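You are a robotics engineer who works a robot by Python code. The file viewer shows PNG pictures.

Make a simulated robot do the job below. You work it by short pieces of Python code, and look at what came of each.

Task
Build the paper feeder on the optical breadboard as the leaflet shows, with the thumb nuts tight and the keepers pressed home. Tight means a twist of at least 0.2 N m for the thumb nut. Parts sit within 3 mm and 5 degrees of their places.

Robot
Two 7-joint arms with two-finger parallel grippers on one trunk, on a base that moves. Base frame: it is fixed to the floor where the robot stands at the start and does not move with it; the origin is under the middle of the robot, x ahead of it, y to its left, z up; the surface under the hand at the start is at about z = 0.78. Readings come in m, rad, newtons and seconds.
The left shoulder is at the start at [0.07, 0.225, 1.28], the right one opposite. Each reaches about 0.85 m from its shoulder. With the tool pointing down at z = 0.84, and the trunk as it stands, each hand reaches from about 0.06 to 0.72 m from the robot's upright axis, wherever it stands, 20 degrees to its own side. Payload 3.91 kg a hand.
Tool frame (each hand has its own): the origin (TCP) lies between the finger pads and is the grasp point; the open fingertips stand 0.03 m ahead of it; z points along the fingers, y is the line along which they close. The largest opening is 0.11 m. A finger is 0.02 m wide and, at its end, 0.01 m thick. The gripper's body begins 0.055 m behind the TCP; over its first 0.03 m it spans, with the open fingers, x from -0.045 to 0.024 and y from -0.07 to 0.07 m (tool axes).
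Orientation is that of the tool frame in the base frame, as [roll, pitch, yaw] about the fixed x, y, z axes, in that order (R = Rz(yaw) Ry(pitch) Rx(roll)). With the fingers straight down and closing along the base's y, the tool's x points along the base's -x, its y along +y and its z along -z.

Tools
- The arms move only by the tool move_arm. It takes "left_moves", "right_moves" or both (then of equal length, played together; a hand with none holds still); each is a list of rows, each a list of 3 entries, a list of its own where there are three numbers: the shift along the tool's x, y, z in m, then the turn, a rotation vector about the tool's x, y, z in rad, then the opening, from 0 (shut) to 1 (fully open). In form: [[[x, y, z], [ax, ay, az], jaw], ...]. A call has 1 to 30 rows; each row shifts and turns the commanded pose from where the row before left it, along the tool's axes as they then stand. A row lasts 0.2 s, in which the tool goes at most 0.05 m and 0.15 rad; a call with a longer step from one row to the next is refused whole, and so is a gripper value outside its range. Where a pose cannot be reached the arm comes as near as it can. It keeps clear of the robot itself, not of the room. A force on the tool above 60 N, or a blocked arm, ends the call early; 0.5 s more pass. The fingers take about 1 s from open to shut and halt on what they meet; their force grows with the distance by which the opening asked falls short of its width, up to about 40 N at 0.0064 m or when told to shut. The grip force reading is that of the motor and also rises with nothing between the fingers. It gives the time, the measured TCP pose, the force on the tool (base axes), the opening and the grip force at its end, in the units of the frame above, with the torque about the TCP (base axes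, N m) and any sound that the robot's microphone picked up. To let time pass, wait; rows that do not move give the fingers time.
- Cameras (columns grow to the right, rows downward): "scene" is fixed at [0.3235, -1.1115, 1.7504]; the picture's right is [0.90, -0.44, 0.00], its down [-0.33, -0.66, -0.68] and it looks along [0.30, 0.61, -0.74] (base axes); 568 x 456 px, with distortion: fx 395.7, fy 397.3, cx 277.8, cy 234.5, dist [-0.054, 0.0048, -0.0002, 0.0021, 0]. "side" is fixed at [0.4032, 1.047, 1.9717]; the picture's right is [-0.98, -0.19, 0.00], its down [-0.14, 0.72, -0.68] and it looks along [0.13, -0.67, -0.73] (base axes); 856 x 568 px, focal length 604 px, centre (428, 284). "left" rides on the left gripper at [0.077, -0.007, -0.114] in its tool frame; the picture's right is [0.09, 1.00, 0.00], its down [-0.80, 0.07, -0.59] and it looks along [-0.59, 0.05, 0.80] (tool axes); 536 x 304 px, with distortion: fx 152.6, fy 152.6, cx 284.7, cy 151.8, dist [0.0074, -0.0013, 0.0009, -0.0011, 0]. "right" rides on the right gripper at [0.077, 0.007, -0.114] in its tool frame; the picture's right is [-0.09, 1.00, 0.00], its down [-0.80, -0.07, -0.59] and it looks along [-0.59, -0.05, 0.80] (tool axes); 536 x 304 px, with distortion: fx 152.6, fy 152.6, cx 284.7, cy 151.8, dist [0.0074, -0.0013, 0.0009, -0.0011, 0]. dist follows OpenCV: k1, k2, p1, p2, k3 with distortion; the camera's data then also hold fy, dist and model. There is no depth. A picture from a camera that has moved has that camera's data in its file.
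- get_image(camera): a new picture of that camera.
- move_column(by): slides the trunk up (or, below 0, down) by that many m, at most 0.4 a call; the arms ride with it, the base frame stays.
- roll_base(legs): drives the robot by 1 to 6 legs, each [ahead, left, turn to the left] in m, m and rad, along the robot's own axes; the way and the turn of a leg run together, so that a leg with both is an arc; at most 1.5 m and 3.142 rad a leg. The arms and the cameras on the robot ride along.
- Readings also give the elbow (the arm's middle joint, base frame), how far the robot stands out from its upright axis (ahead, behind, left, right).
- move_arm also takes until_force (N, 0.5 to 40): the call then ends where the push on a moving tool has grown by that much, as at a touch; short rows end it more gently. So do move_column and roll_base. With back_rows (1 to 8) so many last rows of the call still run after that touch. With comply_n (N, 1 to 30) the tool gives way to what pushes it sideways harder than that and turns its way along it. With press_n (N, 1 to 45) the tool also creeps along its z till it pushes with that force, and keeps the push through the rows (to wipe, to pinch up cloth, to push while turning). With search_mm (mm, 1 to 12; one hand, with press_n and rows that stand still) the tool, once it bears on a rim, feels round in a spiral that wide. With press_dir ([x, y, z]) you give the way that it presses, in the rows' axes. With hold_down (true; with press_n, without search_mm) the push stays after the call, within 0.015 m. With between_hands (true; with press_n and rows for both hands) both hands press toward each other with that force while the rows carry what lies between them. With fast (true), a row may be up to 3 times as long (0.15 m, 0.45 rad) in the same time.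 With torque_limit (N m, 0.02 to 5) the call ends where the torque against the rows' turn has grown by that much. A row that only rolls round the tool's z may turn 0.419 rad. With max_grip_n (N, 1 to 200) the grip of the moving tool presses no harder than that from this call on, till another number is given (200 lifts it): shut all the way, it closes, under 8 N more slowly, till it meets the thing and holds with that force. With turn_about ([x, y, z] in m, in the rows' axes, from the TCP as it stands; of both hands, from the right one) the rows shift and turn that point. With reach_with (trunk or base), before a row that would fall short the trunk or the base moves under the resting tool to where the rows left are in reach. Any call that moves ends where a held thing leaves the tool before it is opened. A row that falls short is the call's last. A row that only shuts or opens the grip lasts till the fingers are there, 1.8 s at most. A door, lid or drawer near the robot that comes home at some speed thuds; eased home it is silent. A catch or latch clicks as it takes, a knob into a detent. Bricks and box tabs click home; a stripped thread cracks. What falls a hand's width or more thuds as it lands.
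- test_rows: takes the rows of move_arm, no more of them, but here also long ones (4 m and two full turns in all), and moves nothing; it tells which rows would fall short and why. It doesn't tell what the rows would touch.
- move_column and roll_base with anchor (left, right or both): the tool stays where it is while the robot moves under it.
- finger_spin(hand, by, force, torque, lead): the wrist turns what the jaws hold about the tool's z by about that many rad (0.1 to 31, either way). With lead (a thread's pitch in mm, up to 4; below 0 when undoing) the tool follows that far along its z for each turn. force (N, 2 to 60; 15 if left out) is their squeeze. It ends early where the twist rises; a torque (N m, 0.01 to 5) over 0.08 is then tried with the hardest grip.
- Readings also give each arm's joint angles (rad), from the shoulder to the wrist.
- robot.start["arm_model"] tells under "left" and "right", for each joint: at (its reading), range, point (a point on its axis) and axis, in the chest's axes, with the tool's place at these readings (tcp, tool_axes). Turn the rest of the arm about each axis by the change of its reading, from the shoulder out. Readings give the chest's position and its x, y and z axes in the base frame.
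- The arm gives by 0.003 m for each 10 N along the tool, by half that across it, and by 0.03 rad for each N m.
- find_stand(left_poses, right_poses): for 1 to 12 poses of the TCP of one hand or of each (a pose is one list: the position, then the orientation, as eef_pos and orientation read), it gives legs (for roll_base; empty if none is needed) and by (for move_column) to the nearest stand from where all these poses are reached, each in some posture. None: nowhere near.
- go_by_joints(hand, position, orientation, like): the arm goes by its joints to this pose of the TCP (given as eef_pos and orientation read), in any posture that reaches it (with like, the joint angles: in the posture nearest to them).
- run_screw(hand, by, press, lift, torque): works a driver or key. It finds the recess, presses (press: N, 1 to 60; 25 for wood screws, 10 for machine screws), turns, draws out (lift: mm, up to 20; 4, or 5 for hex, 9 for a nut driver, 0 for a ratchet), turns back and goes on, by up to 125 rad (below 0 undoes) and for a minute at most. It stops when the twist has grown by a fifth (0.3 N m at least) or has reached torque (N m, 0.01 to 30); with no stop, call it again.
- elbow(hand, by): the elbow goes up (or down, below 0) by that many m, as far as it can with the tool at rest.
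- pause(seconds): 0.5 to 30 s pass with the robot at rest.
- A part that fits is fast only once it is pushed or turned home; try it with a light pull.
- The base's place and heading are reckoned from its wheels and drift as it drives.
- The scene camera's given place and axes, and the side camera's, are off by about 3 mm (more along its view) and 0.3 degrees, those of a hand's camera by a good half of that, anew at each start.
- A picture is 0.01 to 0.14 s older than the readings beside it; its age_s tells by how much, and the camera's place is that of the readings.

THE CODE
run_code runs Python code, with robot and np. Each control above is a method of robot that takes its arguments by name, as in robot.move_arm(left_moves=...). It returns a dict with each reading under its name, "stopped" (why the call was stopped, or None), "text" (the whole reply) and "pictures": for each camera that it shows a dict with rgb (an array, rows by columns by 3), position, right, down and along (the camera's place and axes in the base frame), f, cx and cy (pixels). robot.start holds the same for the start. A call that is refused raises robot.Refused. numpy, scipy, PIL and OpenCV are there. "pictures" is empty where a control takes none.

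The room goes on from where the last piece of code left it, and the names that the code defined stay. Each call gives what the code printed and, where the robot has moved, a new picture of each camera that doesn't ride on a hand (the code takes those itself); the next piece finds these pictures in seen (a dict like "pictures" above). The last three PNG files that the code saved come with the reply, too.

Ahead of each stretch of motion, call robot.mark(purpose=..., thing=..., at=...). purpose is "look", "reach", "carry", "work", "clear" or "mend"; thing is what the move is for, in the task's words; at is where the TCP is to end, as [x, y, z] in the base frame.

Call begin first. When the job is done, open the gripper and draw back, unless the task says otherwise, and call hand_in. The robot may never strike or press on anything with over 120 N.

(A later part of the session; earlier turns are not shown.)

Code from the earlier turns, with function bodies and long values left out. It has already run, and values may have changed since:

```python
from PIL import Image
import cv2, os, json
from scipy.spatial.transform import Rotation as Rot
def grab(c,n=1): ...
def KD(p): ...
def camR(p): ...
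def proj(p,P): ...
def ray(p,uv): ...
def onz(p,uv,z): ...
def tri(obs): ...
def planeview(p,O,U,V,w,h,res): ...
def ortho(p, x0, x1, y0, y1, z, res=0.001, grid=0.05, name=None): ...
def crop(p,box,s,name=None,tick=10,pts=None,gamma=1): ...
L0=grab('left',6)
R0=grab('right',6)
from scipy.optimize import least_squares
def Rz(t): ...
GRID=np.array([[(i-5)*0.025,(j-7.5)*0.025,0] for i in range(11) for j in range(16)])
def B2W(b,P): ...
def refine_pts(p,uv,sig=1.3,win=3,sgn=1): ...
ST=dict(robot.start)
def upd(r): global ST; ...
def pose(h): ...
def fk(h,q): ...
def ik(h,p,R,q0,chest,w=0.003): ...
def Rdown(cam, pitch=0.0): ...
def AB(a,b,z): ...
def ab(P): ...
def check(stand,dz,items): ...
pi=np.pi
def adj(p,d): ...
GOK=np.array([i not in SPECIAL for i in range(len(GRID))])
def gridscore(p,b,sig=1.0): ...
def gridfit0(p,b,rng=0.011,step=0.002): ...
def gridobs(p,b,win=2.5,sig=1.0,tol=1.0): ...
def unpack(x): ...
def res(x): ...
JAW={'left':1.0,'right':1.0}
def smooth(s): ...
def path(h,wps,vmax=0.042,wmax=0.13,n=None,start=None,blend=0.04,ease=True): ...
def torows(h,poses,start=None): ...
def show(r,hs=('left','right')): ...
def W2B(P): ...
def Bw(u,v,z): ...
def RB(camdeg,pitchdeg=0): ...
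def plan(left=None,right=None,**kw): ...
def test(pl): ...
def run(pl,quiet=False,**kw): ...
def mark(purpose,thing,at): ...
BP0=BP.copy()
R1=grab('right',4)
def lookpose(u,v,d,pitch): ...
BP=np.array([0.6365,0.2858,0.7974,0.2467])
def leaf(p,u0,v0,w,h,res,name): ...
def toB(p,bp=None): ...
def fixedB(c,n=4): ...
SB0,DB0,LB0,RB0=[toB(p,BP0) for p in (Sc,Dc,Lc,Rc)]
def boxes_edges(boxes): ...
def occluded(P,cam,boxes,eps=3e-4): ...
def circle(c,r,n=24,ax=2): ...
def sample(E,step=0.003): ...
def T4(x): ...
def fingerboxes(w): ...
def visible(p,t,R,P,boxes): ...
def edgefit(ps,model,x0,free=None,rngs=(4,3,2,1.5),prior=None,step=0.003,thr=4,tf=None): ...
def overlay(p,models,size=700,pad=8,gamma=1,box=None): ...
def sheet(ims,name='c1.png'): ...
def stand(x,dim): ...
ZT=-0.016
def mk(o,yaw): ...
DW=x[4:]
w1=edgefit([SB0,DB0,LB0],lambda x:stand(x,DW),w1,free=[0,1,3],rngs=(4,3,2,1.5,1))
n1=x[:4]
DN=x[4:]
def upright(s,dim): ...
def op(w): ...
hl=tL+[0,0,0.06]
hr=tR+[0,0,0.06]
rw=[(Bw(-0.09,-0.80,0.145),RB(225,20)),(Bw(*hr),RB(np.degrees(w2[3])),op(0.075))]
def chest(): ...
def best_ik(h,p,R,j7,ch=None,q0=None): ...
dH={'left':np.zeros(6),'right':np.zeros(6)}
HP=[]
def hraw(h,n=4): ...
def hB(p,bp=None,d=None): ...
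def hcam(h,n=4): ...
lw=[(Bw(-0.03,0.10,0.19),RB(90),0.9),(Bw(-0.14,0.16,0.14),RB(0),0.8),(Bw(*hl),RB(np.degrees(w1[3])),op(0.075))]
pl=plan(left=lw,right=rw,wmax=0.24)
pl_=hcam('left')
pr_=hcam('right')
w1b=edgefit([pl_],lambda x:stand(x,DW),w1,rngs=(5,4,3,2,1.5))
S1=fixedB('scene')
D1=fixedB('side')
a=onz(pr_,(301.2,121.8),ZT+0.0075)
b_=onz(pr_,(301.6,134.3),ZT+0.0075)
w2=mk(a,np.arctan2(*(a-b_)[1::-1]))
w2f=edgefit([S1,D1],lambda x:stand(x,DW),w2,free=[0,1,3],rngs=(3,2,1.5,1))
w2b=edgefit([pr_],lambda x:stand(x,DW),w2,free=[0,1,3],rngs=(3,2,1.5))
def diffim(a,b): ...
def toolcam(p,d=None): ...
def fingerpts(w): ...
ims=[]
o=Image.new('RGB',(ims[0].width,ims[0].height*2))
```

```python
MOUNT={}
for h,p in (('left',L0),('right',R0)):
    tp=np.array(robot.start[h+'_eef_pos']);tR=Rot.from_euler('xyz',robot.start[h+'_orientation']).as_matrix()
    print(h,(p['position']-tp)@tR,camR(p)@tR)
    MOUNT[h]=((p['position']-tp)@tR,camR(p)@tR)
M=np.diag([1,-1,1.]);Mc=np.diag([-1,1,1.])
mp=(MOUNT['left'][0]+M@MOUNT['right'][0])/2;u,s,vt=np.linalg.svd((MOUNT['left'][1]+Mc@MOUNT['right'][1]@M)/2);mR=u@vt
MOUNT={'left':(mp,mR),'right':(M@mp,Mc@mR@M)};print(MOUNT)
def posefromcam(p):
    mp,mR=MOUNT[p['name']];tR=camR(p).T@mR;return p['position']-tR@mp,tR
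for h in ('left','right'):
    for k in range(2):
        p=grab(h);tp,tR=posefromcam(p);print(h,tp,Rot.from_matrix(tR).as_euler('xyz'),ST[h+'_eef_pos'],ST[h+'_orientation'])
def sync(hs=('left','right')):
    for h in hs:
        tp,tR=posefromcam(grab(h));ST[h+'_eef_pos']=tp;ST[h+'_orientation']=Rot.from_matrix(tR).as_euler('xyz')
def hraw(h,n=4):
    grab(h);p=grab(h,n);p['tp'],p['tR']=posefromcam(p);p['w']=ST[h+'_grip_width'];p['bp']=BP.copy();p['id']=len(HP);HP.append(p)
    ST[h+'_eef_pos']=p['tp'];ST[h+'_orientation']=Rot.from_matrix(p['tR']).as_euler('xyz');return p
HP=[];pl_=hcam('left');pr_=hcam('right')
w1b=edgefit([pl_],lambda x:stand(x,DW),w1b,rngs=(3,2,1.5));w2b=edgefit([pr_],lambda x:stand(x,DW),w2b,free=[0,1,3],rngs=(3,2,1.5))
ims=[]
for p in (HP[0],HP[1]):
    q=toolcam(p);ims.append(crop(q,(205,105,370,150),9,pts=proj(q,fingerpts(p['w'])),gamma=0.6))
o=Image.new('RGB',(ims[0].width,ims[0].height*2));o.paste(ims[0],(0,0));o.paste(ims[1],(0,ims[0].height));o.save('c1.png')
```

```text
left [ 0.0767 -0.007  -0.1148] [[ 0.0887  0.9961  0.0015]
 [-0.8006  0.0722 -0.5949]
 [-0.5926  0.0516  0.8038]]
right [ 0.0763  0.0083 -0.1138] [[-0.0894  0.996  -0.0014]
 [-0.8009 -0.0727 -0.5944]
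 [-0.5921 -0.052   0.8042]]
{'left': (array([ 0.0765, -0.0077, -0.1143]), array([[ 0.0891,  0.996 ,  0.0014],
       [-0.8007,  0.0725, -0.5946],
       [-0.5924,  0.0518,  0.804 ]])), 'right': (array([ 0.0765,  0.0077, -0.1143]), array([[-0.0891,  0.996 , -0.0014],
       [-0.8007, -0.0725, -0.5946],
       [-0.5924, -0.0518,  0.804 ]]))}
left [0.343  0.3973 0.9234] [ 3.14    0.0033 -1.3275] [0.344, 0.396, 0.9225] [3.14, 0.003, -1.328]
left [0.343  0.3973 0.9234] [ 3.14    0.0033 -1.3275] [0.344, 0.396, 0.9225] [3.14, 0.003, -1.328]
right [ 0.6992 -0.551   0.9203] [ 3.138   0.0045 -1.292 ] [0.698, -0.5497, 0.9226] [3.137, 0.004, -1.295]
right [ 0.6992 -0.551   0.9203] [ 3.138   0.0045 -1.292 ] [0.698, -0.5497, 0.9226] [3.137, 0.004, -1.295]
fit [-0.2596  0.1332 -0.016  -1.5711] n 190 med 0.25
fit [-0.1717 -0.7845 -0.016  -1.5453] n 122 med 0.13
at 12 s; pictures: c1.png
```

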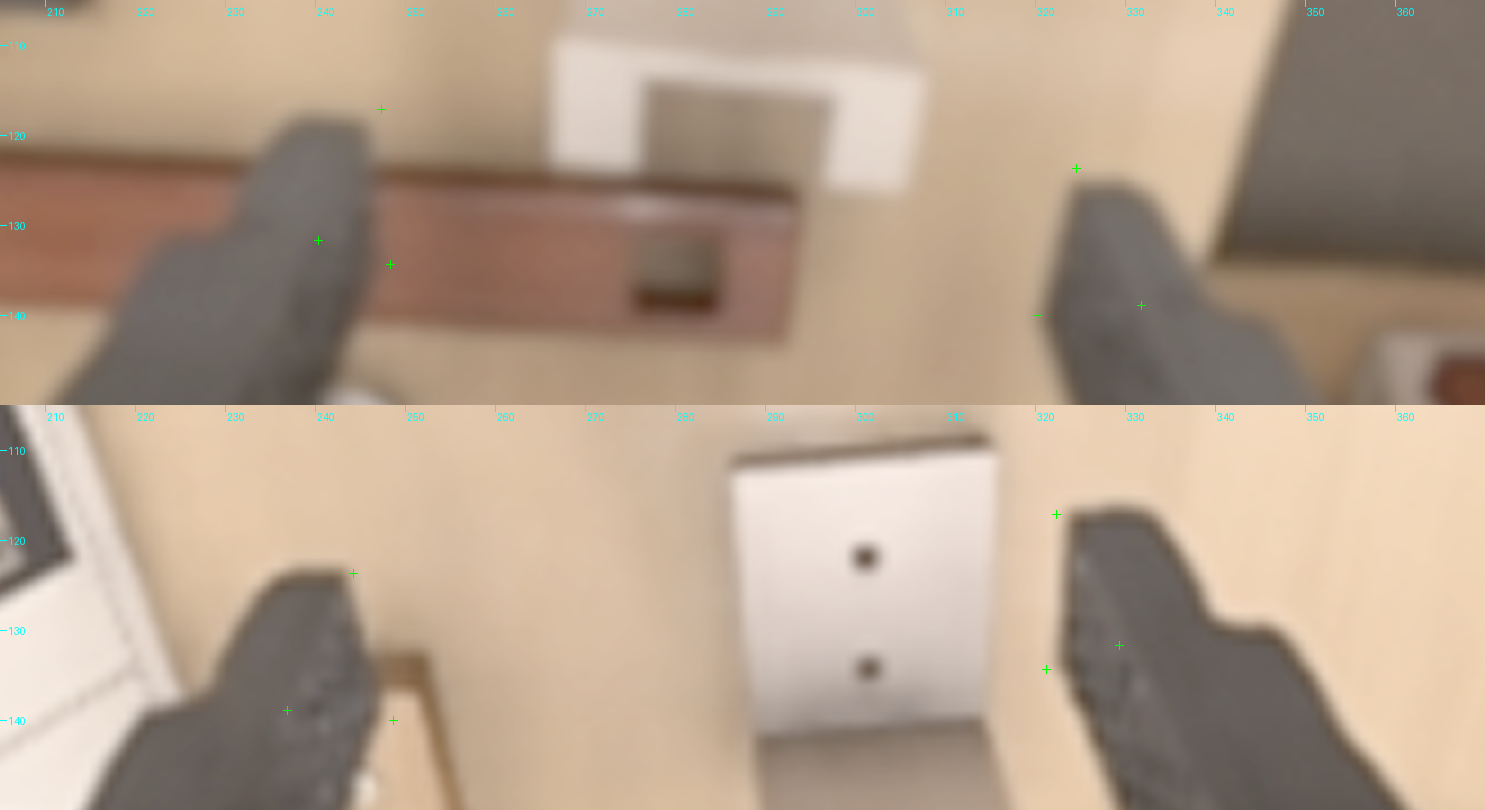

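```python
dH['left']=np.array([0.0007,-0.001,0,0,0,0]);dH['right']=np.array([-0.0003,0.0004,0,0,0,0])
pl_=hB(HP[0]);pr_=hB(HP[1])
w1b=edgefit([pl_],lambda x:stand(x,DW),w1b,free=[0,1,3],rngs=(2,1.5));w2b=edgefit([pr_],lambda x:stand(x,DW),w2b,free=[0,1,3],rngs=(2,1.5))
gl=upright(w1b,DW)-[0,0,0.014];gr=upright(w2b,DW)-[0,0,0.014]
pl=plan(left=[(Bw(*(gl+[0,0,0.055])),RB(np.degrees(w1b[3]))),(Bw(*gl),None)],right=[(Bw(*(gr+[0,0,0.072])),RB(np.degrees(w2b[3]))),(Bw(*gr),None)],vmax=0.03,blend=0.02)
mark('reach','wide roll stands',Bw(*gr))
run(pl)
pl_=hcam('left');pr_=hcam('right');print(ST['left_eef_pos'],ST['right_eef_pos'],gl,gr)
w1c=edgefit([pl_],lambda x:stand(x,DW),w1b,rngs=(4,3,2,1.5));w2c=edgefit([pr_],lambda x:stand(x,DW),w2b,rngs=(4,3,2,1.5))
sheet([overlay(pl_,[stand(w1c,DW)],600,pad=25),overlay(pr_,[stand(w2c,DW)],600,pad=25)])
```

```text
fit [-0.2602  0.1322 -0.016  -1.5715] n 190 med 0.27
fit [-0.1714 -0.7841 -0.016  -1.5448] n 120 med 0.12
left p [0.3424 0.3981 0.846 ] B [-0.2578  0.1807  0.0486] cam -90.2 zax [ 0.0006  0.0001 -1.    ] F [1.4, 0.8, 0.5] M [-0.04, 0.04, 0.0] w 0.0747 g 0.2 q [ 1.29  1.82 -2.14  2.25 -0.81 -0.43 -2.92]
right p [ 0.6485 -0.4697  0.8486] B [-0.1729 -0.7356  0.0512] cam -88.6 zax [-0.0003 -0.0011 -1.    ] F [0.2, -0.6, 0.3] M [0.0, 0.01, -0.01] w 0.0749 g 0.1 q [ 1.43  1.73 -2.05  1.72 -0.96 -0.07 -0.05]
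t 13.9 stopped: None | left joints allow a turn about the tool's z of: [0.0, -5.934] right joints allow a turn about the tool's z of: [3.142, -2.967]
[0.3404 0.3986 0.846 ] [ 0.6501 -0.4687  0.8485] [-0.2602  0.1807  0.0496] [-0.1727 -0.7356  0.0497]
fit [-0.2592  0.1332 -0.0174 -1.5799] n 153 med 0.15
fit [-0.1718 -0.7825 -0.0135 -1.5436] n 171 med 0.16
at 14 s; pictures: scene, side, c1.png
```

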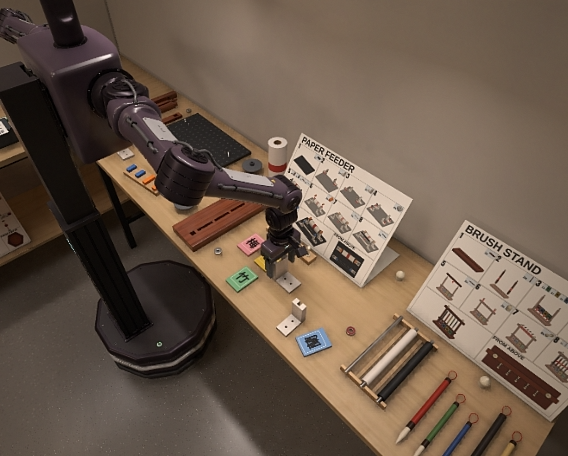

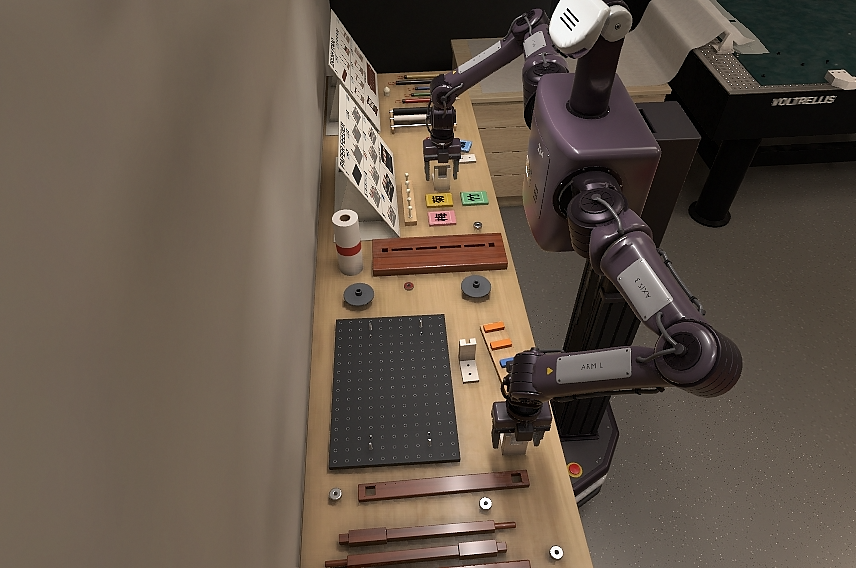

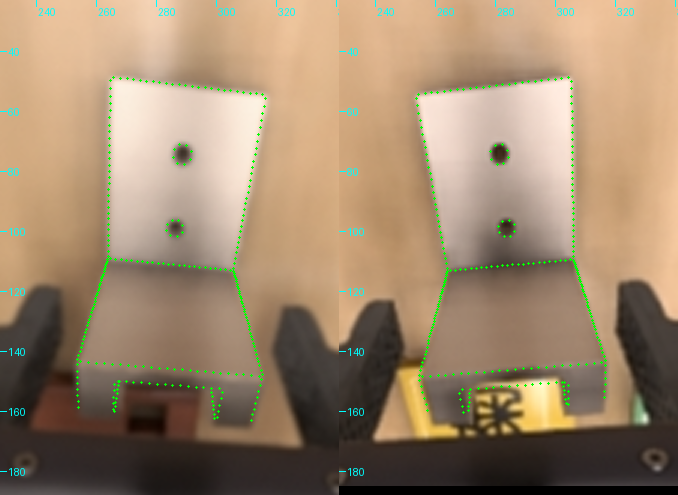

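```python
def jaws(n=1,quiet=False,kw={},**hs):
    return run({h+'_moves':[[[0,0,0],[0,0,0],j]]*n for h,j in hs.items()},quiet=quiet,**kw)
jaws(left=0,right=0)
pl_=hcam('left');pr_=hcam('right')
w1c=edgefit([pl_],lambda x:stand(x,DW),w1c,rngs=(3,2,1.5));w2c=edgefit([pr_],lambda x:stand(x,DW),w2c,rngs=(3,2,1.5))
def poseB(h):
    p,R=pose(h);return W2B(p),Rz(BP[3]).T@R
def intool(h,x):
    t,R=T4(x);p,Q=poseB(h);return Q.T@(t-p),Q.T@R
def toolfor(G,t,R):   # tool pose (world) that puts the held part at t,R (board frame)
    Q=R@G[1].T;p=np.asarray(t)-Q@G[0];return B2W(BP,p),Rz(BP[3])@Q
G={'left':intool('left',w1c),'right':intool('right',w2c)};print(G)
pL,RL=toolfor(G['left'],[0.05,0.1625,0.034],Rz(pi/2));pR,RR=toolfor(G['right'],[0.05,-0.1625,0.034],Rz(-pi/2))
l0=poseB('left')[0];r0=poseB('right')[0]
lw=[(Bw(*(l0+[0,0,0.07])),RB(-80)),(Bw(-0.11,0.17,0.125),RB(0)),(pL+[0,0,0.012],RL),(pL,RL)]
rw=[(Bw(*(r0+[0,0,0.075])),None),(Bw(-0.07,-0.38,0.13),None),(pR+[0,0,0.012],RR),(pR,RR)]
pl=plan(left=lw,right=rw);test(pl)
```

```text
left p [0.3422 0.3984 0.846 ] B [-0.2579  0.1811  0.0486] cam -90.2 zax [-0.0011  0.0018 -1.    ] F [-0.2, 0.1, -0.5] M [0.0, 0.01, 0.0] w 0.0494 g 40.2 q [ 1.29  1.82 -2.14  2.25 -0.82 -0.43 -2.91]
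right p [ 0.6473 -0.4694  0.8476] B [-0.174  -0.735   0.0502] cam -88.7 zax [-0.0007 -0.0033 -1.    ] F [-1.0, -0.7, 2.4] M [0.0, 0.0, -0.01] w 0.0494 g 39.7 q [ 1.43  1.73 -2.05  1.72 -0.96 -0.07 -0.05]
t 15.9 stopped: None | left joints allow a turn about the tool's z of: [0.0, -5.934] right joints allow a turn about the tool's z of: [3.142, -2.967]
fit [-0.2601  0.1327 -0.0161 -1.5732] n 143 med 0.14
fit [-0.1712 -0.7829 -0.0134 -1.5621] n 155 med 0.15
{'left': (array([ 0.0493, -0.0002,  0.0654]), array([[ 1.    , -0.0007, -0.0017],
       [-0.0007, -1.    ,  0.0017],
       [-0.0017, -0.0017, -1.    ]])), 'right': (array([0.0476, 0.0007, 0.0653]), array([[ 0.9999,  0.0157,  0.0042],
       [ 0.0157, -0.9999,  0.0008],
       [ 0.0042, -0.0007, -1.    ]]))}
26 rows
every row is in reach
at 16 s; pictures: scene, side
```

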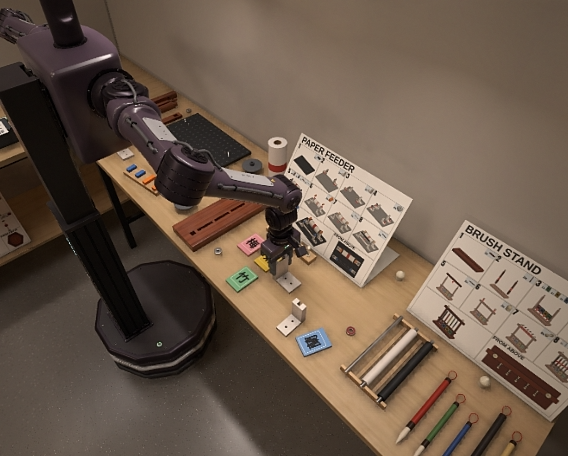

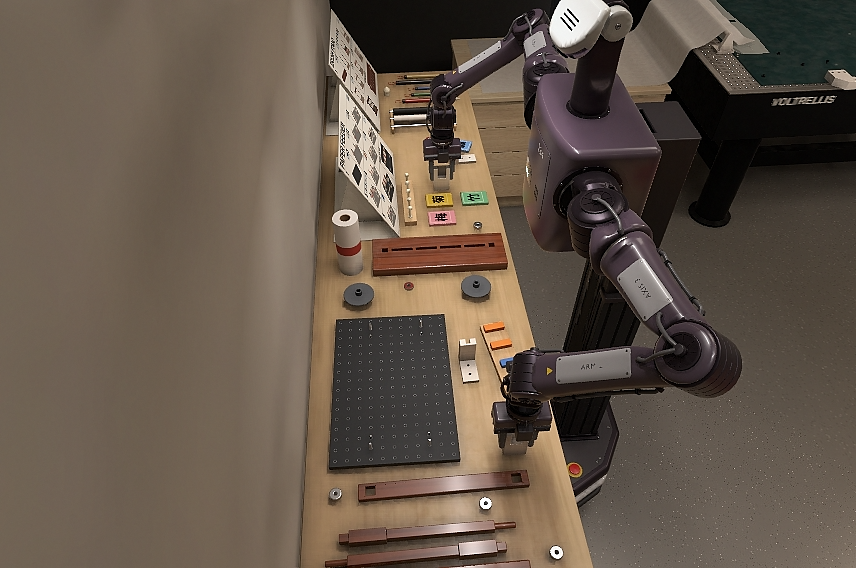

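```python
mark('carry','wide roll stands',pR)
run(pl)
pl_=hcam('left');pr_=hcam('right')
def held(h):
    p,Q=poseB(h);t=p+Q@G[h][0];R=Q@G[h][1];yaw=np.arctan2(R[1,0],R[0,0]);rv=Rot.from_matrix(Rz(yaw).T@R).as_rotvec();return np.r_[t,yaw,rv[:2]]
def board(x,rings=False):
    A=lambda *a:np.array(a,float);c=[A(.1375,.2,0),A(.1375,-.2,0),A(-.1375,-.2,0),A(-.1375,.2,0)]
    E=[(c[i],c[(i+1)%4]) for i in range(4)]
    if rings:
        for g in GRID: E+=circle(g,0.003,6)
    return E,[],T4(x)
xl=edgefit([pl_],lambda x:stand(x,DW),held('left'),free=[0,1,2,3],rngs=(3,2,1.5));xr=edgefit([pr_],lambda x:stand(x,DW),held('right'),free=[0,1,2,3],rngs=(3,2,1.5))
a=overlay(pl_,[stand(xl,DW),board(np.zeros(4),True)],1500,box=(100,0,470,180),gamma=0.6);b=overlay(pr_,[stand(xr,DW),board(np.zeros(4),True)],1500,box=(100,0,470,180),gamma=0.6)
def vsheet(ims,name='c1.png'):
    o=Image.new('RGB',(max(i.width for i in ims),sum(i.height for i in ims)));y=0
    for i in ims: o.paste(i,(0,y));y+=i.height
    o.save(name)
vsheet([a,b])
```

```text
left p [0.6592 0.41   0.8968] B [0.0523 0.1149 0.0994] cam 90.1 zax [ 0.0098 -0.0037 -0.9999] F [0.5, -0.5, -1.2] M [0.0, -0.02, 0.01] w 0.0494 g 40.2 q [ 1.41  0.93 -1.71  1.51 -1.29 -0.09  0.57]
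right p [0.7099 0.1865 0.8965] B [ 0.0469 -0.1142  0.0991] cam -88.7 zax [ 0.0023 -0.0025 -1.    ] F [0.8, -0.4, -0.6] M [0.02, 0.01, 0.0] w 0.0494 g 39.6 q [ 1.53 -0.16 -1.96  1.05 -1.22  0.14  1.23]
t 22.3 stopped: None | left joints allow a turn about the tool's z of: [3.84, -2.443] right joints allow a turn about the tool's z of: [1.92, -2.443]
fit [ 0.052   0.1666  0.038   1.57   -0.0052  0.0009] n 142 med 0.19
fit [ 0.0482 -0.1627  0.0364 -1.5578  0.0014  0.0014] n 147 med 0.13
at 22 s; pictures: scene, side, c1.png
```

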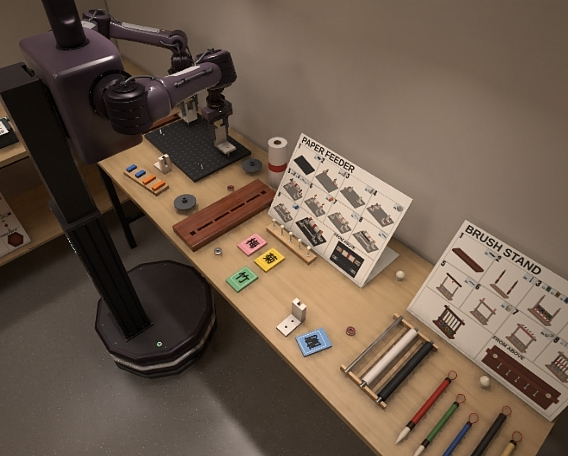

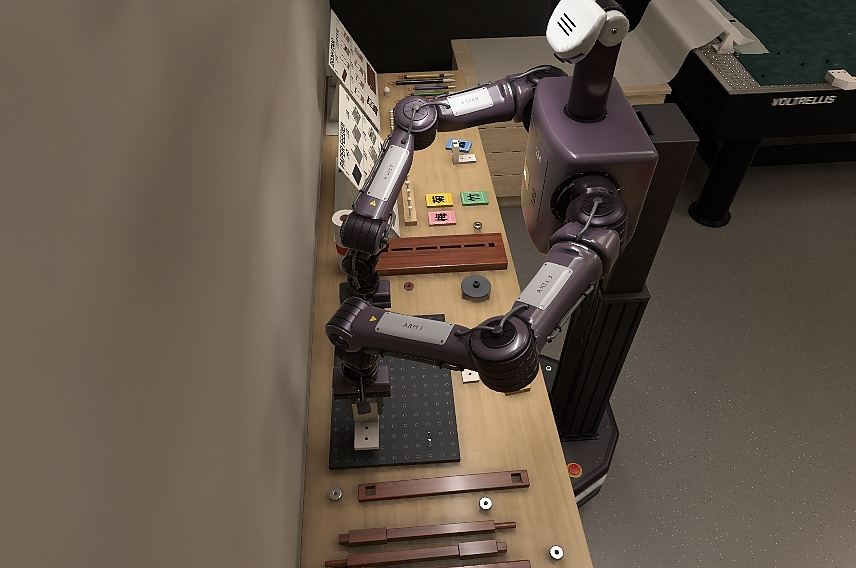

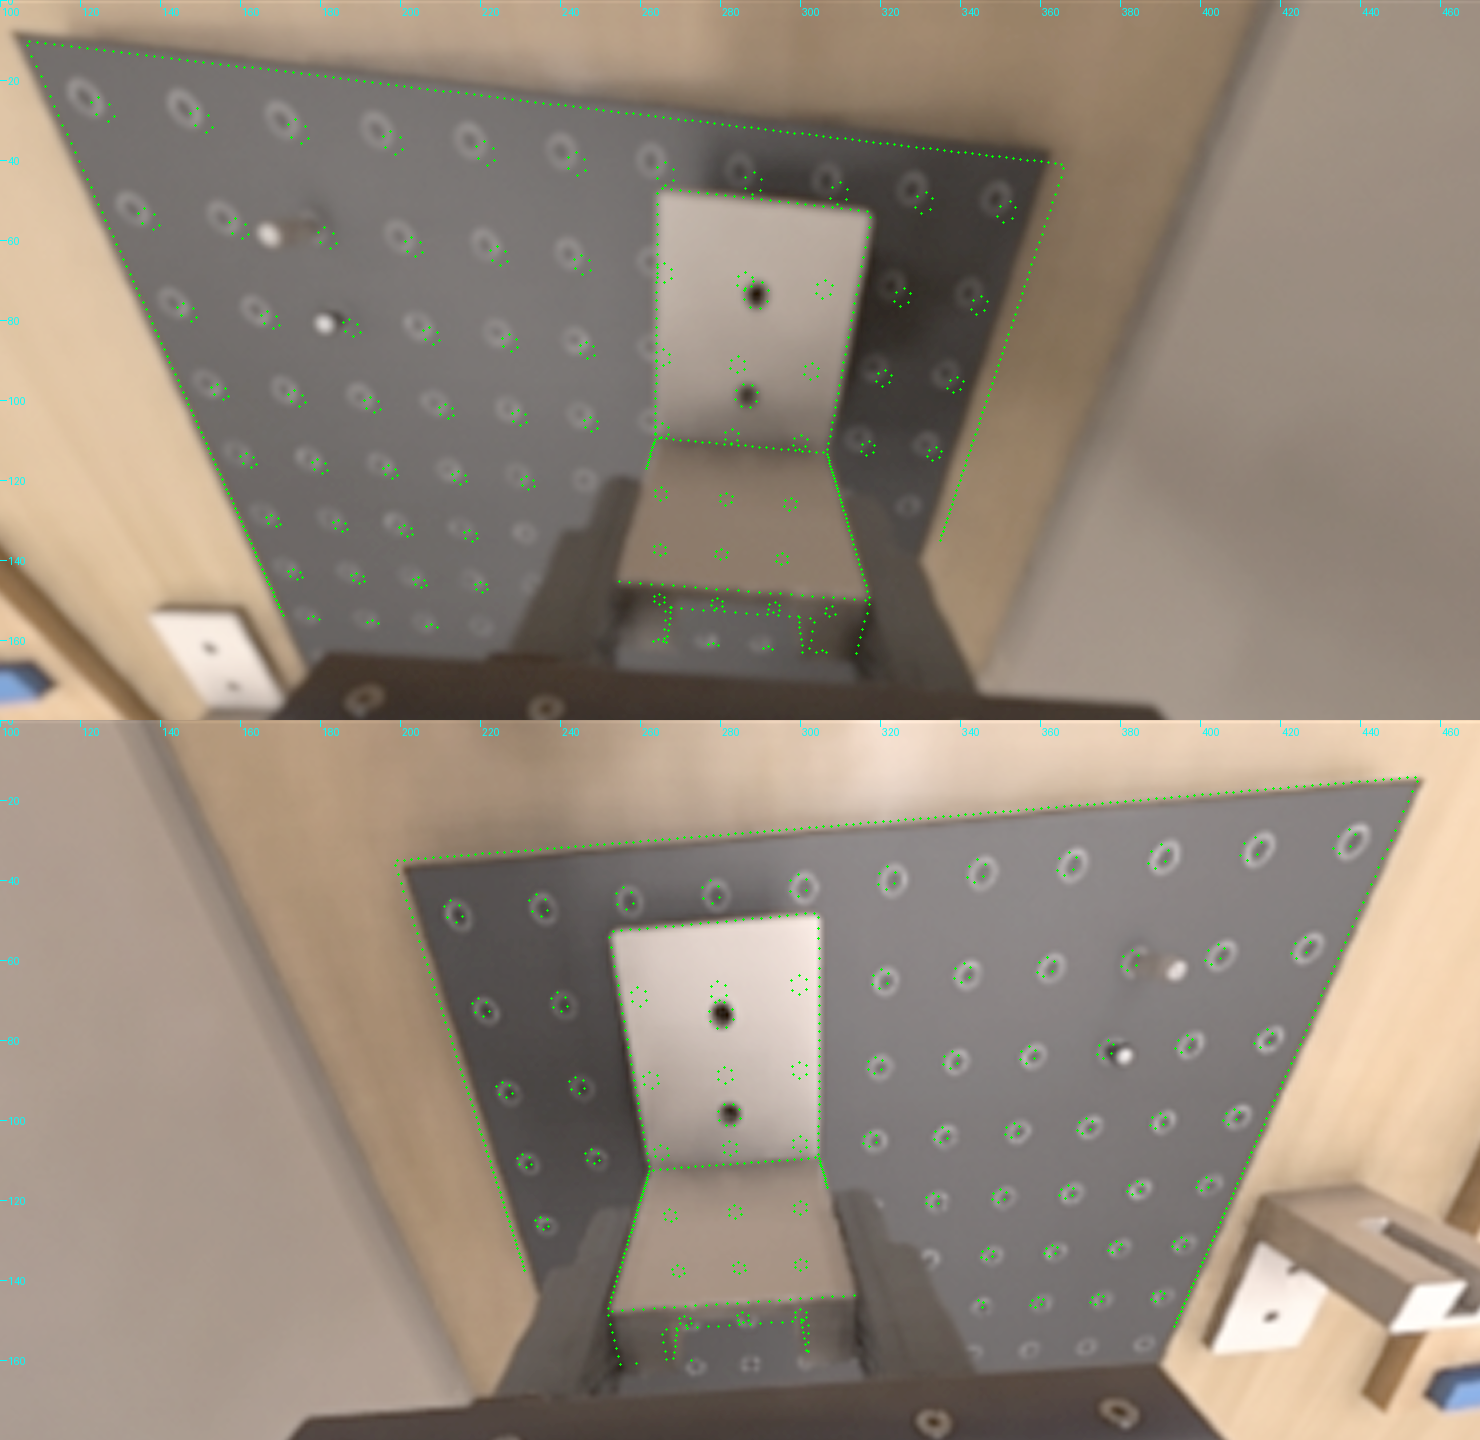

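```python
_t=np.arange(-0.008,0.00801,0.0005);_r=np.hypot(*np.meshgrid(_t,_t));_T=np.exp(-((_r-0.0033)/0.0013)**2/2);_m=(_r<0.008)
def ringobs(p,search=0.006,minc=0.6):
    gr=p['rgb'].astype(np.float32).mean(2);H,W=gr.shape;P=[];UV=[]
    s=np.arange(-0.008-search,0.008+search+1e-6,0.0005);xx,yy=np.meshgrid(s,s,indexing='ij');k=int(round(search/0.0005))
    vis=visible(p,np.zeros(3),np.eye(3),GRID,[])
    for g,ok,v in zip(GRID,GOK,vis):
        if not(ok and v): continue
        uv=proj(p,np.stack([g[0]+xx,g[1]+yy,0*xx],-1))
        if not np.isfinite(uv).all(): continue
        c=uv[len(s)//2,len(s)//2]
        if c[0]<6 or c[1]<6 or c[0]>W-7 or c[1]>H-7: continue
        sc=np.linalg.norm(uv[0,0]-uv[-1,-1])/np.hypot(s[-1]-s[0],s[-1]-s[0])
        pt=cv2.remap(gr,uv[...,0].astype(np.float32),uv[...,1].astype(np.float32),cv2.INTER_CUBIC,borderMode=cv2.BORDER_REPLICATE)
        sg=max(0.0011,1.0/sc);T=np.exp(-((_r-0.0031)/sg)**2/2).astype(np.float32)
        cc=cv2.matchTemplate(pt,T,cv2.TM_CCOEFF_NORMED);i,j=np.unravel_index(cc.argmax(),cc.shape)
        if cc[i,j]<minc or i in (0,2*k) or j in (0,2*k): continue
        if np.ptp(pt[i:i+33,j:j+33][~(_r<0.0065)])>28: continue
        di=0.5*(cc[i-1,j]-cc[i+1,j])/(cc[i-1,j]-2*cc[i,j]+cc[i+1,j]);dj=0.5*(cc[i,j-1]-cc[i,j+1])/(cc[i,j-1]-2*cc[i,j]+cc[i,j+1])
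        P.append(g);UV.append(proj(p,g+[(i+di-k)*0.0005,(j+dj-k)*0.0005,0]))
    return np.array(P),np.array(UV)
def ringfit(p,search=0.007,srot=0.004,quiet=False):
    q=p
    for it,se in enumerate((search,0.0025)):
        P,UV=ringobs(q,se)
        if len(P)<5: print('too few rings',len(P));return p
        r=least_squares(lambda d:np.r_[(proj(adj(p,d),P)-UV).ravel()/0.25,d[:3]/0.01,d[3:]/srot],np.zeros(6),loss='soft_l1',x_scale=1e-3);q=adj(p,r.x)
    q['rings']=(P,UV);t0,Q0=tcpof(p);t1,Q1=tcpof(q)
    if not quiet: print(p['name'],'rings',len(P),'res',round(float(np.abs(proj(q,P)-UV).mean()),2),'tcp shift mm',np.round((t1-t0)*1000,1),'rot',Rot.from_matrix(Q1@Q0.T).as_rotvec())
    return q
def tcpof(p):
    Rc_=camR(p);return p['position']+Rc_.T@p['tool'][0],Rc_.T@p['tool'][1]
def dark(p,uv,win=4,sig=0.7): return refine_pts(p,np.atleast_2d(uv),sig,win,-1)
def standheld(p,h,dim):
    tp,Q=tcpof(p);t=tp+Q@G[h][0];R=Q@G[h][1];yaw=np.arctan2(R[1,0],R[0,0]);rv=Rot.from_matrix(Rz(yaw).T@R).as_rotvec()
    x=edgefit([p],lambda x:stand(x,dim),np.r_[t,yaw,rv[:2]],free=[0,1,2,3],rngs=(3,2,1.5))
    t2,R2=T4(x);uv=dark(p,proj(p,np.array([[0,0,dim[5]],[-0.025,0,dim[5]]])@R2.T+t2),5)
    hs=onz(p,uv,t[2]+dim[5]);print(' holes',hs.ravel(),'dist',np.linalg.norm(hs[0]-hs[1]),'yaw',np.arctan2(*(hs[0]-hs[1])[1::-1]))
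    o=hs[0]-R2@[0,0,dim[5]];o2=hs[1]-R2@[-0.025,0,dim[5]];o=(2*o+o2)/3
    G[h]=(Q.T@(o-tp),Q.T@R2);print(' in tool',G[h][0],'origin',o);return o,R2
ql=ringfit(pl_);qr=ringfit(pr_)
ol=standheld(ql,'left',DW);or_=standheld(qr,'right',DW)
print(tcpof(ql),tcpof(qr))
```

```text
left rings 49 res 0.08 tcp shift mm [ 4.1 -2.6  1. ] rot [-0.0017  0.0011 -0.0028]
right rings 44 res 0.06 tcp shift mm [ 1.6 -1.  -0.8] rot [ 0.0033  0.0002 -0.003 ]
fit [ 0.0562  0.1638  0.0389  1.5671 -0.0042  0.0027] n 142 med 0.19
 holes [0.0562 0.1631 0.0423 0.0566 0.1369 0.0423] dist 0.026225482668640953 yaw 1.5867522518275365
 in tool [ 0.0489 -0.0001  0.0654] origin [0.0564 0.1627 0.0351]
fit [ 0.0497 -0.1635  0.0355 -1.5608  0.0013  0.0047] n 147 med 0.13
 holes [ 0.0497 -0.1634  0.0413  0.0498 -0.1382  0.0413] dist 0.02520741984224692 yaw -1.5738129509039913
 in tool [0.0481 0.0006 0.0653] origin [ 0.0498 -0.1633  0.0341]
(array([0.0561, 0.1141, 0.1007]), array([[ 0.0012,  1.    ,  0.0059],
       [ 1.    , -0.0011, -0.0043],
       [-0.0043,  0.0059, -1.    ]])) (array([ 0.0493, -0.1153,  0.0994]), array([[ 0.022 , -0.9998,  0.0006],
       [-0.9998, -0.022 ,  0.0006],
       [-0.0006, -0.0006, -1.    ]]))
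at 22 s; pictures: none, as the robot has not moved
```

```python
def relpose(h,pic,t,R):
    """world pose (in the readings' frame) that takes the tool from where pic shows it to t,R (board frame)"""
    t0,Q0=tcpof(pic);p,Q=pose(h);return p+Q@(Q0.T@(np.asarray(t)-t0)),Q@(Q0.T@R)
def relpart(h,pic,t,R):
    Q=R@G[h][1].T;return relpose(h,pic,np.asarray(t)-Q@G[h][0],Q)
G['left']=(G['left'][0]+[0.0006,0,-0.001],G['left'][1])
a=relpart('left',ql,[0.05,0.1625,0.0245],Rz(pi/2));b=relpart('right',qr,[0.05,-0.1625,0.0245],Rz(-pi/2))
mark('carry','wide roll stands',b[0])
run(plan(left=[a],right=[b],n=3))
ql=ringfit(hcam('left'));qr=ringfit(hcam('right'))
ol=standheld(ql,'left',DW);or_=standheld(qr,'right',DW);print(tcpof(ql),tcpof(qr))
```

```text
left p [0.6532 0.4074 0.8853] B [0.0459 0.1138 0.0879] cam 90.2 zax [-0.0018  0.0006 -1.    ] F [-0.4, 0.0, -1.3] M [-0.01, 0.01, 0.0] w 0.0494 g 39.6 q [ 1.38  0.92 -1.71  1.51 -1.27 -0.1   0.58]
right p [0.7101 0.1869 0.888 ] B [ 0.0472 -0.1139  0.0906] cam -89.6 zax [ 0.0031 -0.0095 -0.9999] F [1.0, 0.1, -1.5] M [0.02, 0.01, 0.0] w 0.0494 g 39.8 q [ 1.51 -0.17 -1.97  1.02 -1.21  0.14  1.23]
t 23.4 stopped: None | left joints allow a turn about the tool's z of: [3.84, -2.443] right joints allow a turn about the tool's z of: [1.92, -2.443]
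left rings 45 res 0.09 tcp shift mm [ 2.8 -2.4  2.4] rot [-0.0006  0.0032 -0.0044]
right rings 46 res 0.07 tcp shift mm [ 1.  -0.6 -0.8] rot [ 0.0019 -0.0006 -0.0017]
fit [ 0.0498  0.1627  0.0282  1.5651  0.0037 -0.0021] n 132 med 0.18
 holes [0.0498 0.1618 0.0325 0.0501 0.1364 0.0325] dist 0.025474697343627027 yaw 1.5823736581340915
 in tool [ 0.0491 -0.0002  0.0644] origin [0.0499 0.1617 0.0253]
fit [ 0.0491 -0.1636  0.0258 -1.5751  0.004  -0.0022] n 145 med 0.13
 holes [ 0.0489 -0.163   0.0317  0.0494 -0.1384  0.0317] dist 0.024663575773978954 yaw -1.5903691137054792
 in tool [0.0477 0.0007 0.0653] origin [ 0.0491 -0.1631  0.0245]
(array([0.0502, 0.1126, 0.0897]), array([[ 0.0013,  1.    , -0.0019],
       [ 1.    , -0.0013,  0.0005],
       [ 0.0005, -0.0019, -1.    ]])) (array([ 0.0492, -0.115 ,  0.0895]), array([[ 0.0071, -1.    ,  0.0033],
       [-1.    , -0.0071, -0.0064],
       [ 0.0064, -0.0032, -1.    ]]))
at 23 s; pictures: scene, side
```

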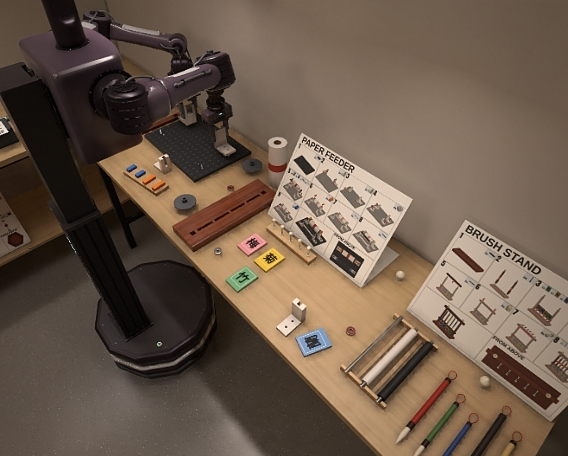

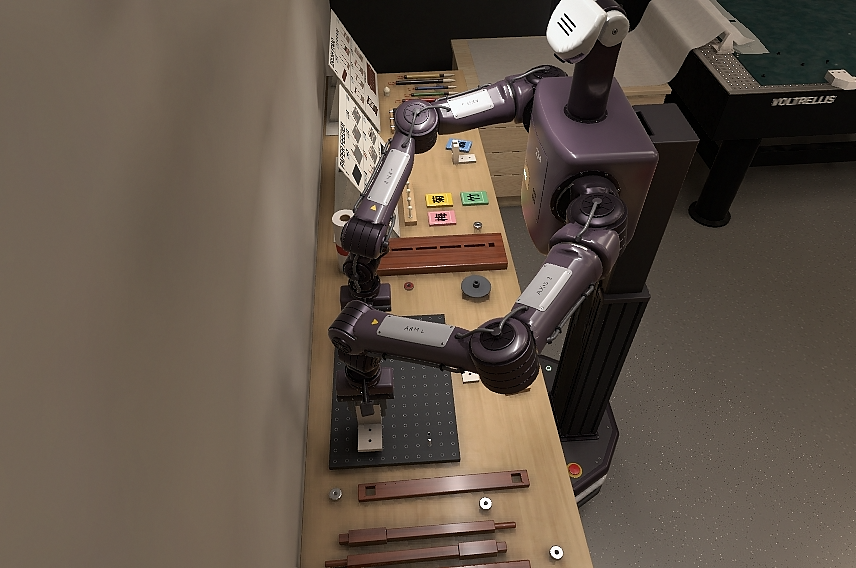

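```python
G['left']=(G['left'][0]+[0.0005,0,0],G['left'][1])
a1=relpart('left',ql,[0.05,0.1625,0.023],Rz(pi/2));b1=relpart('right',qr,[0.05,-0.1625,0.023],Rz(-pi/2))
a=relpart('left',ql,[0.05,0.1625,-0.004],Rz(pi/2));b=relpart('right',qr,[0.05,-0.1625,-0.004],Rz(-pi/2))
mark('carry','wide roll stands',b[0])
run(plan(left=[a1,a],right=[b1,b],vmax=0.003,blend=0.0005),until_force=6)
ql=ringfit(hcam('left'));qr=ringfit(hcam('right'))
ol=standheld(ql,'left',DW);or_=standheld(qr,'right',DW)
sheet([overlay(ql,[stand([0.05,0.1625,0,pi/2],DW)],600,pad=15),overlay(qr,[stand([0.05,-0.1625,0,-pi/2],DW)],600,pad=15)])
```

```text
left p [0.6522 0.4088 0.8642] B [0.0453 0.1154 0.0668] cam 90.7 zax [ 0.0055 -0.0027 -1.    ] F [-0.5, 0.5, 1.2] M [0.06, 0.04, 0.03] w 0.0494 g 40.0 q [ 1.34  0.91 -1.72  1.48 -1.22 -0.11  0.56]
right p [0.7101 0.1882 0.8673] B [ 0.0475 -0.1126  0.0699] cam -89.5 zax [ 0.     -0.0103 -0.9999] F [-2.0, -1.4, 0.6] M [-0.04, 0.08, -0.02] w 0.0494 g 39.6 q [ 1.47 -0.21 -2.01  0.96 -1.17  0.15  1.22]
t 26.1 stopped: stopped in row 11 (right hand): the force on the tool changed by as much as was asked; the commanded pose now lies on the row's line, as far along as the tool got | left joints allow a turn about the tool's z of: [3.84, -2.618] right joints allow a turn about the tool's z of: [2.094, -2.094] stopped in row 11 (right hand): the force on the tool changed by as much as was asked; the commanded pose now lies on the row's line, as far along as the tool got
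left rings 46 res 0.08 tcp shift mm [ 3.9 -3.6  2. ] rot [ 0.0007  0.0021 -0.0032]
right rings 38 res 0.06 tcp shift mm [ 0.7 -0.6 -0.4] rot [ 0.0023 -0.0002 -0.0013]
fit [ 0.0496  0.1627  0.0057  1.5746 -0.0002  0.0008] n 129 med 0.21
 holes [0.0514 0.163  0.0102 0.0506 0.1342 0.0102] dist 0.028795645103242673 yaw 1.5455742598718087
 in tool [0.0489 0.0013 0.0644] origin [0.0511 0.1617 0.003 ]
fit [ 0.0501 -0.1623  0.0052 -1.5752  0.0002 -0.0031] n 140 med 0.18
 holes [ 0.0518 -0.1634  0.0112  0.0509 -0.1362  0.0112] dist 0.027215941836907283 yaw -1.5373499915422832
 in tool [ 0.0484 -0.0007  0.0653] origin [ 0.0515 -0.1627  0.0041]
at 26 s; pictures: scene, side, c1.png
```

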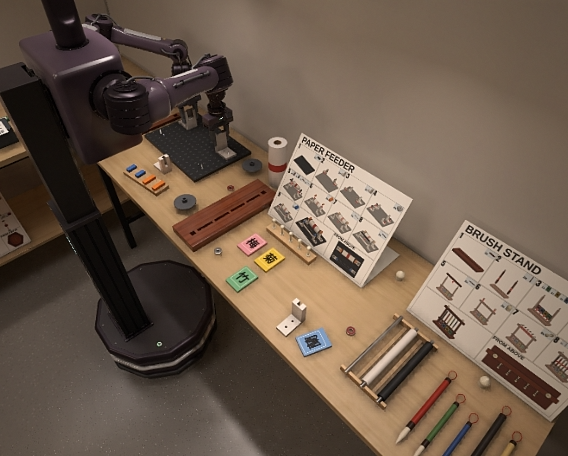

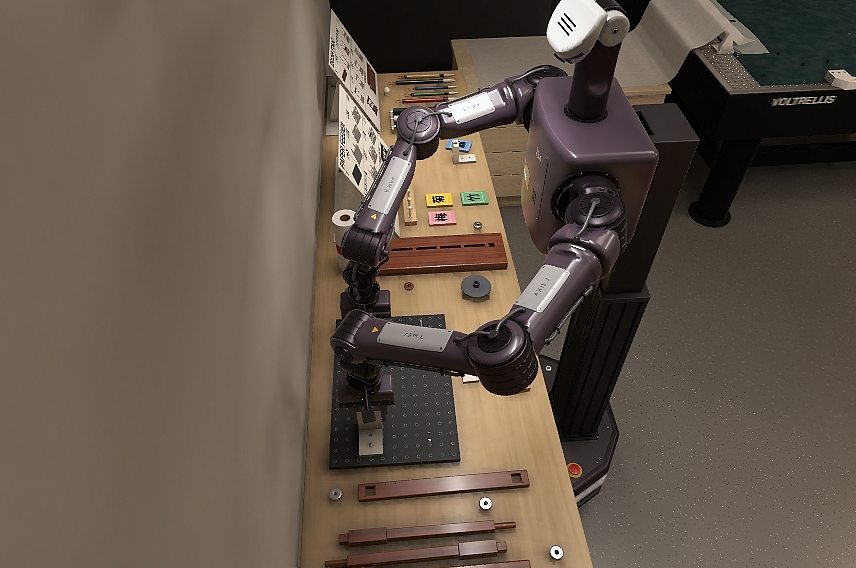

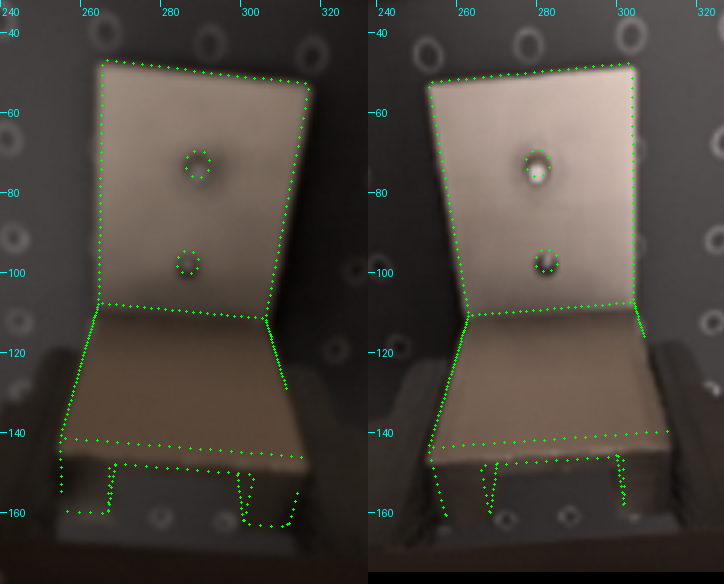

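```python
def step(h,d,n,jaw=None,**kw):
    """straight move by d (board axes) in n rows"""
    p,R=pose(h);v=R.T@(Rz(BP[3])@np.asarray(d,float))/n;j=JAW[h] if jaw is None else jaw
    return run({h+'_moves':[[[round(float(x),6) for x in v],[0,0,0],j]]*n},**kw)
mark('carry','wide roll stands',pose('right')[0]-[0,0,0.005])
step('right',[0,0,-0.009],6,until_force=9)
mark('carry','wide roll stands',pose('left')[0]-[0,0,0.004])
step('left',[0,0,-0.008],5,until_force=9)
ql=ringfit(hcam('left'));qr=ringfit(hcam('right'));print(tcpof(ql)[0],tcpof(qr)[0])
xl=edgefit([ql],lambda x:stand(x,DW),[0.05,0.1625,0.002,pi/2,0,0],free=[0,1,2,3],rngs=(3,2,1.5));xr=edgefit([qr],lambda x:stand(x,DW),[0.05,-0.1625,0.002,-pi/2,0,0],free=[0,1,2,3],rngs=(3,2,1.5))
sheet([overlay(ql,[stand([0.05,0.1625,0,pi/2],DW)],600,pad=15,gamma=0.7),overlay(qr,[stand([0.05,-0.1625,0,-pi/2],DW)],600,pad=15,gamma=0.7)])
```

```text
right p [0.7101 0.1879 0.8673] B [ 0.0475 -0.1129  0.0699] cam -89.5 zax [ 0.     -0.0103 -0.9999] F [-0.5, -1.0, 0.0] M [-0.02, 0.06, 0.02] w 0.0494 g 40.1 q [ 1.47 -0.2  -2.01  0.97 -1.17  0.15  1.22]
t 27.4 stopped: stopped in row 4 (right hand): the force on the tool changed by as much as was asked; the commanded pose now lies on the row's line, as far along as the tool got | right joints allow a turn about the tool's z of: [2.094, -2.094] stopped in row 4 (right hand): the force on the tool changed by as much as was asked; the commanded pose now lies on the row's line, as far along as the tool got
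left p [0.6526 0.409  0.8642] B [0.0457 0.1155 0.0668] cam 90.8 zax [ 0.003  -0.0013 -1.    ] F [-0.9, 0.0, 0.1] M [-0.02, 0.03, -0.01] w 0.0494 g 39.7 q [ 1.34  0.91 -1.72  1.48 -1.22 -0.12  0.56]
t 28.8 stopped: stopped in row 4 (left hand): the force on the tool changed by as much as was asked; the commanded pose now lies on the row's line, as far along as the tool got | left joints allow a turn about the tool's z of: [3.84, -2.618] stopped in row 4 (left hand): the force on the tool changed by as much as was asked; the commanded pose now lies on the row's line, as far along as the tool got
left rings 46 res 0.09 tcp shift mm [ 3.  -1.9  0.8] rot [ 0.0003  0.003  -0.0055]
right rings 38 res 0.06 tcp shift mm [ 0.7 -0.6 -0.4] rot [ 0.0023 -0.0001 -0.0016]
[0.0505 0.113  0.0675] [ 0.0504 -0.1138  0.069 ]
fit [0.0501 0.1628 0.0056 1.5734 0.     0.    ] n 128 med 0.22
fit [ 0.0501 -0.1623  0.0031 -1.575   0.      0.    ] n 145 med 0.21
at 29 s; pictures: scene, side, c1.png
```

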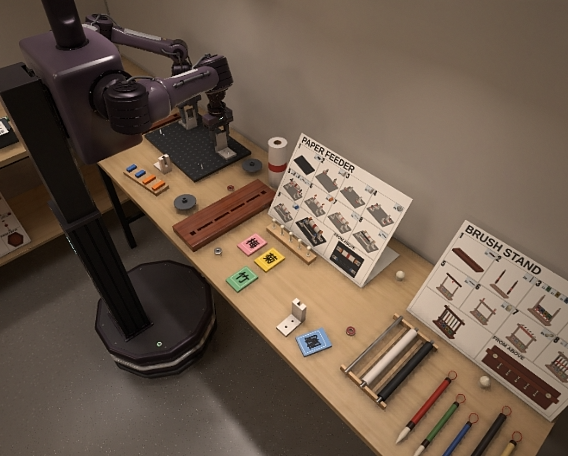

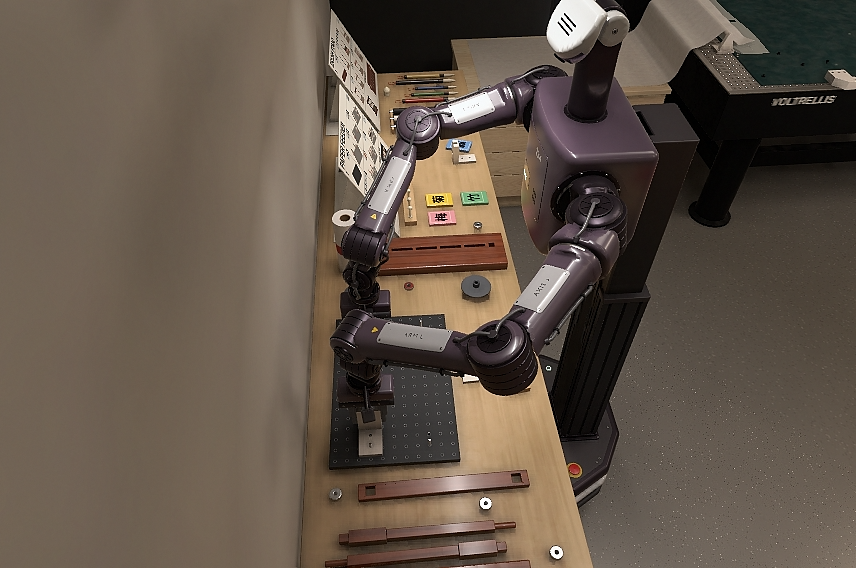

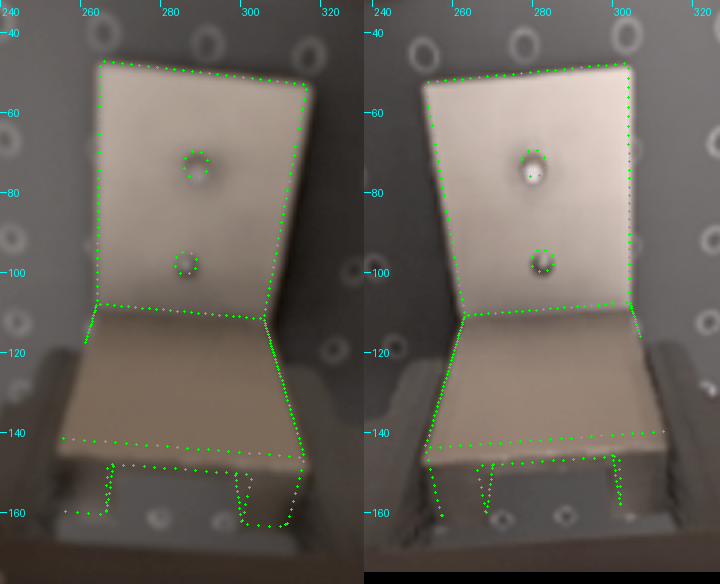

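```python
RLB0=ringfit(hB(dict(L0,tp=posefromcam(L0)[0],tR=posefromcam(L0)[1],w=0.11),BP0));RRB0=ringfit(hB(dict(R0,tp=posefromcam(R0)[0],tR=posefromcam(R0)[1],w=0.11),BP0))
RR1=ringfit(hB(dict(R1,tp=posefromcam(R1)[0],tR=posefromcam(R1)[1],w=0.11)))
qr0=ringfit(hB(HP[-5]));print(qr0['name'])
S2=fixedB('scene');D2=fixedB('side')
def st2(x,dim,zb):
    E,bx,T=stand(x,dim);w,h,xi,xo,xe=dim[:5];A=lambda *a:np.array(a,float)
    E=E+[(A(xi,-w/2,zb),A(xi,w/2,zb)),(A(xe,-w/2,zb),A(xe,w/2,zb))]+[(A(xi,s*w/2,zb),A(xe,s*w/2,zb)) for s in (1,-1)]
    return E,bx+[([xi,-w/2,zb],[xe,w/2,0.002])],T
n1r=edgefit([qr0,RRB0,RLB0,DB0],lambda x:stand(x[:4],x[4:]),np.r_[n1,DN],free=[0,1,3,4,5,6,7,8,9,10,11,12],prior=[.01,.01,.001,.1]+[.003]*9,rngs=(2,1.5,1))
sheet([overlay(qr0,[st2(n1r[:4],n1r[4:],0)],650),overlay(RRB0,[st2(n1r[:4],n1r[4:],0)],550),overlay(S1,[st2(n1r[:4],n1r[4:],0)],450)])
sheet([overlay(S2,[st2([0.05,-0.1625,0.003,-pi/2],DW,0)],600,gamma=0.6),overlay(D2,[st2([0.05,0.1625,0.003,pi/2],DW,0)],600,gamma=0.6),overlay(DB0,[st2(w1,DW,0)],600,gamma=0.6)],'c2.png')
```

```text
left rings 128 res 0.15 tcp shift mm [ 0.9 -0.7  1.2] rot [-0.0022 -0.0074 -0.0003]
right rings 100 res 0.08 tcp shift mm [ 1.9  0.4 -0.3] rot [-0.0032 -0.0031 -0.0002]
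right rings 146 res 0.07 tcp shift mm [ 1.9  1.1 -0.4] rot [-0.0015 -0.0035 -0.0005]
right rings 46 res 0.07 tcp shift mm [ 1.  -0.6 -0.8] rot [ 0.0019 -0.0006 -0.0017]
right
fit [-0.1828 -0.0177 -0.016   1.6185  0.0375  0.0688 -0.0575 -0.0398  0.0194  0.0074  0.01    0.0135  0.0264] n 673 med 0.14
at 29 s; pictures: c1.png, c2.png
```

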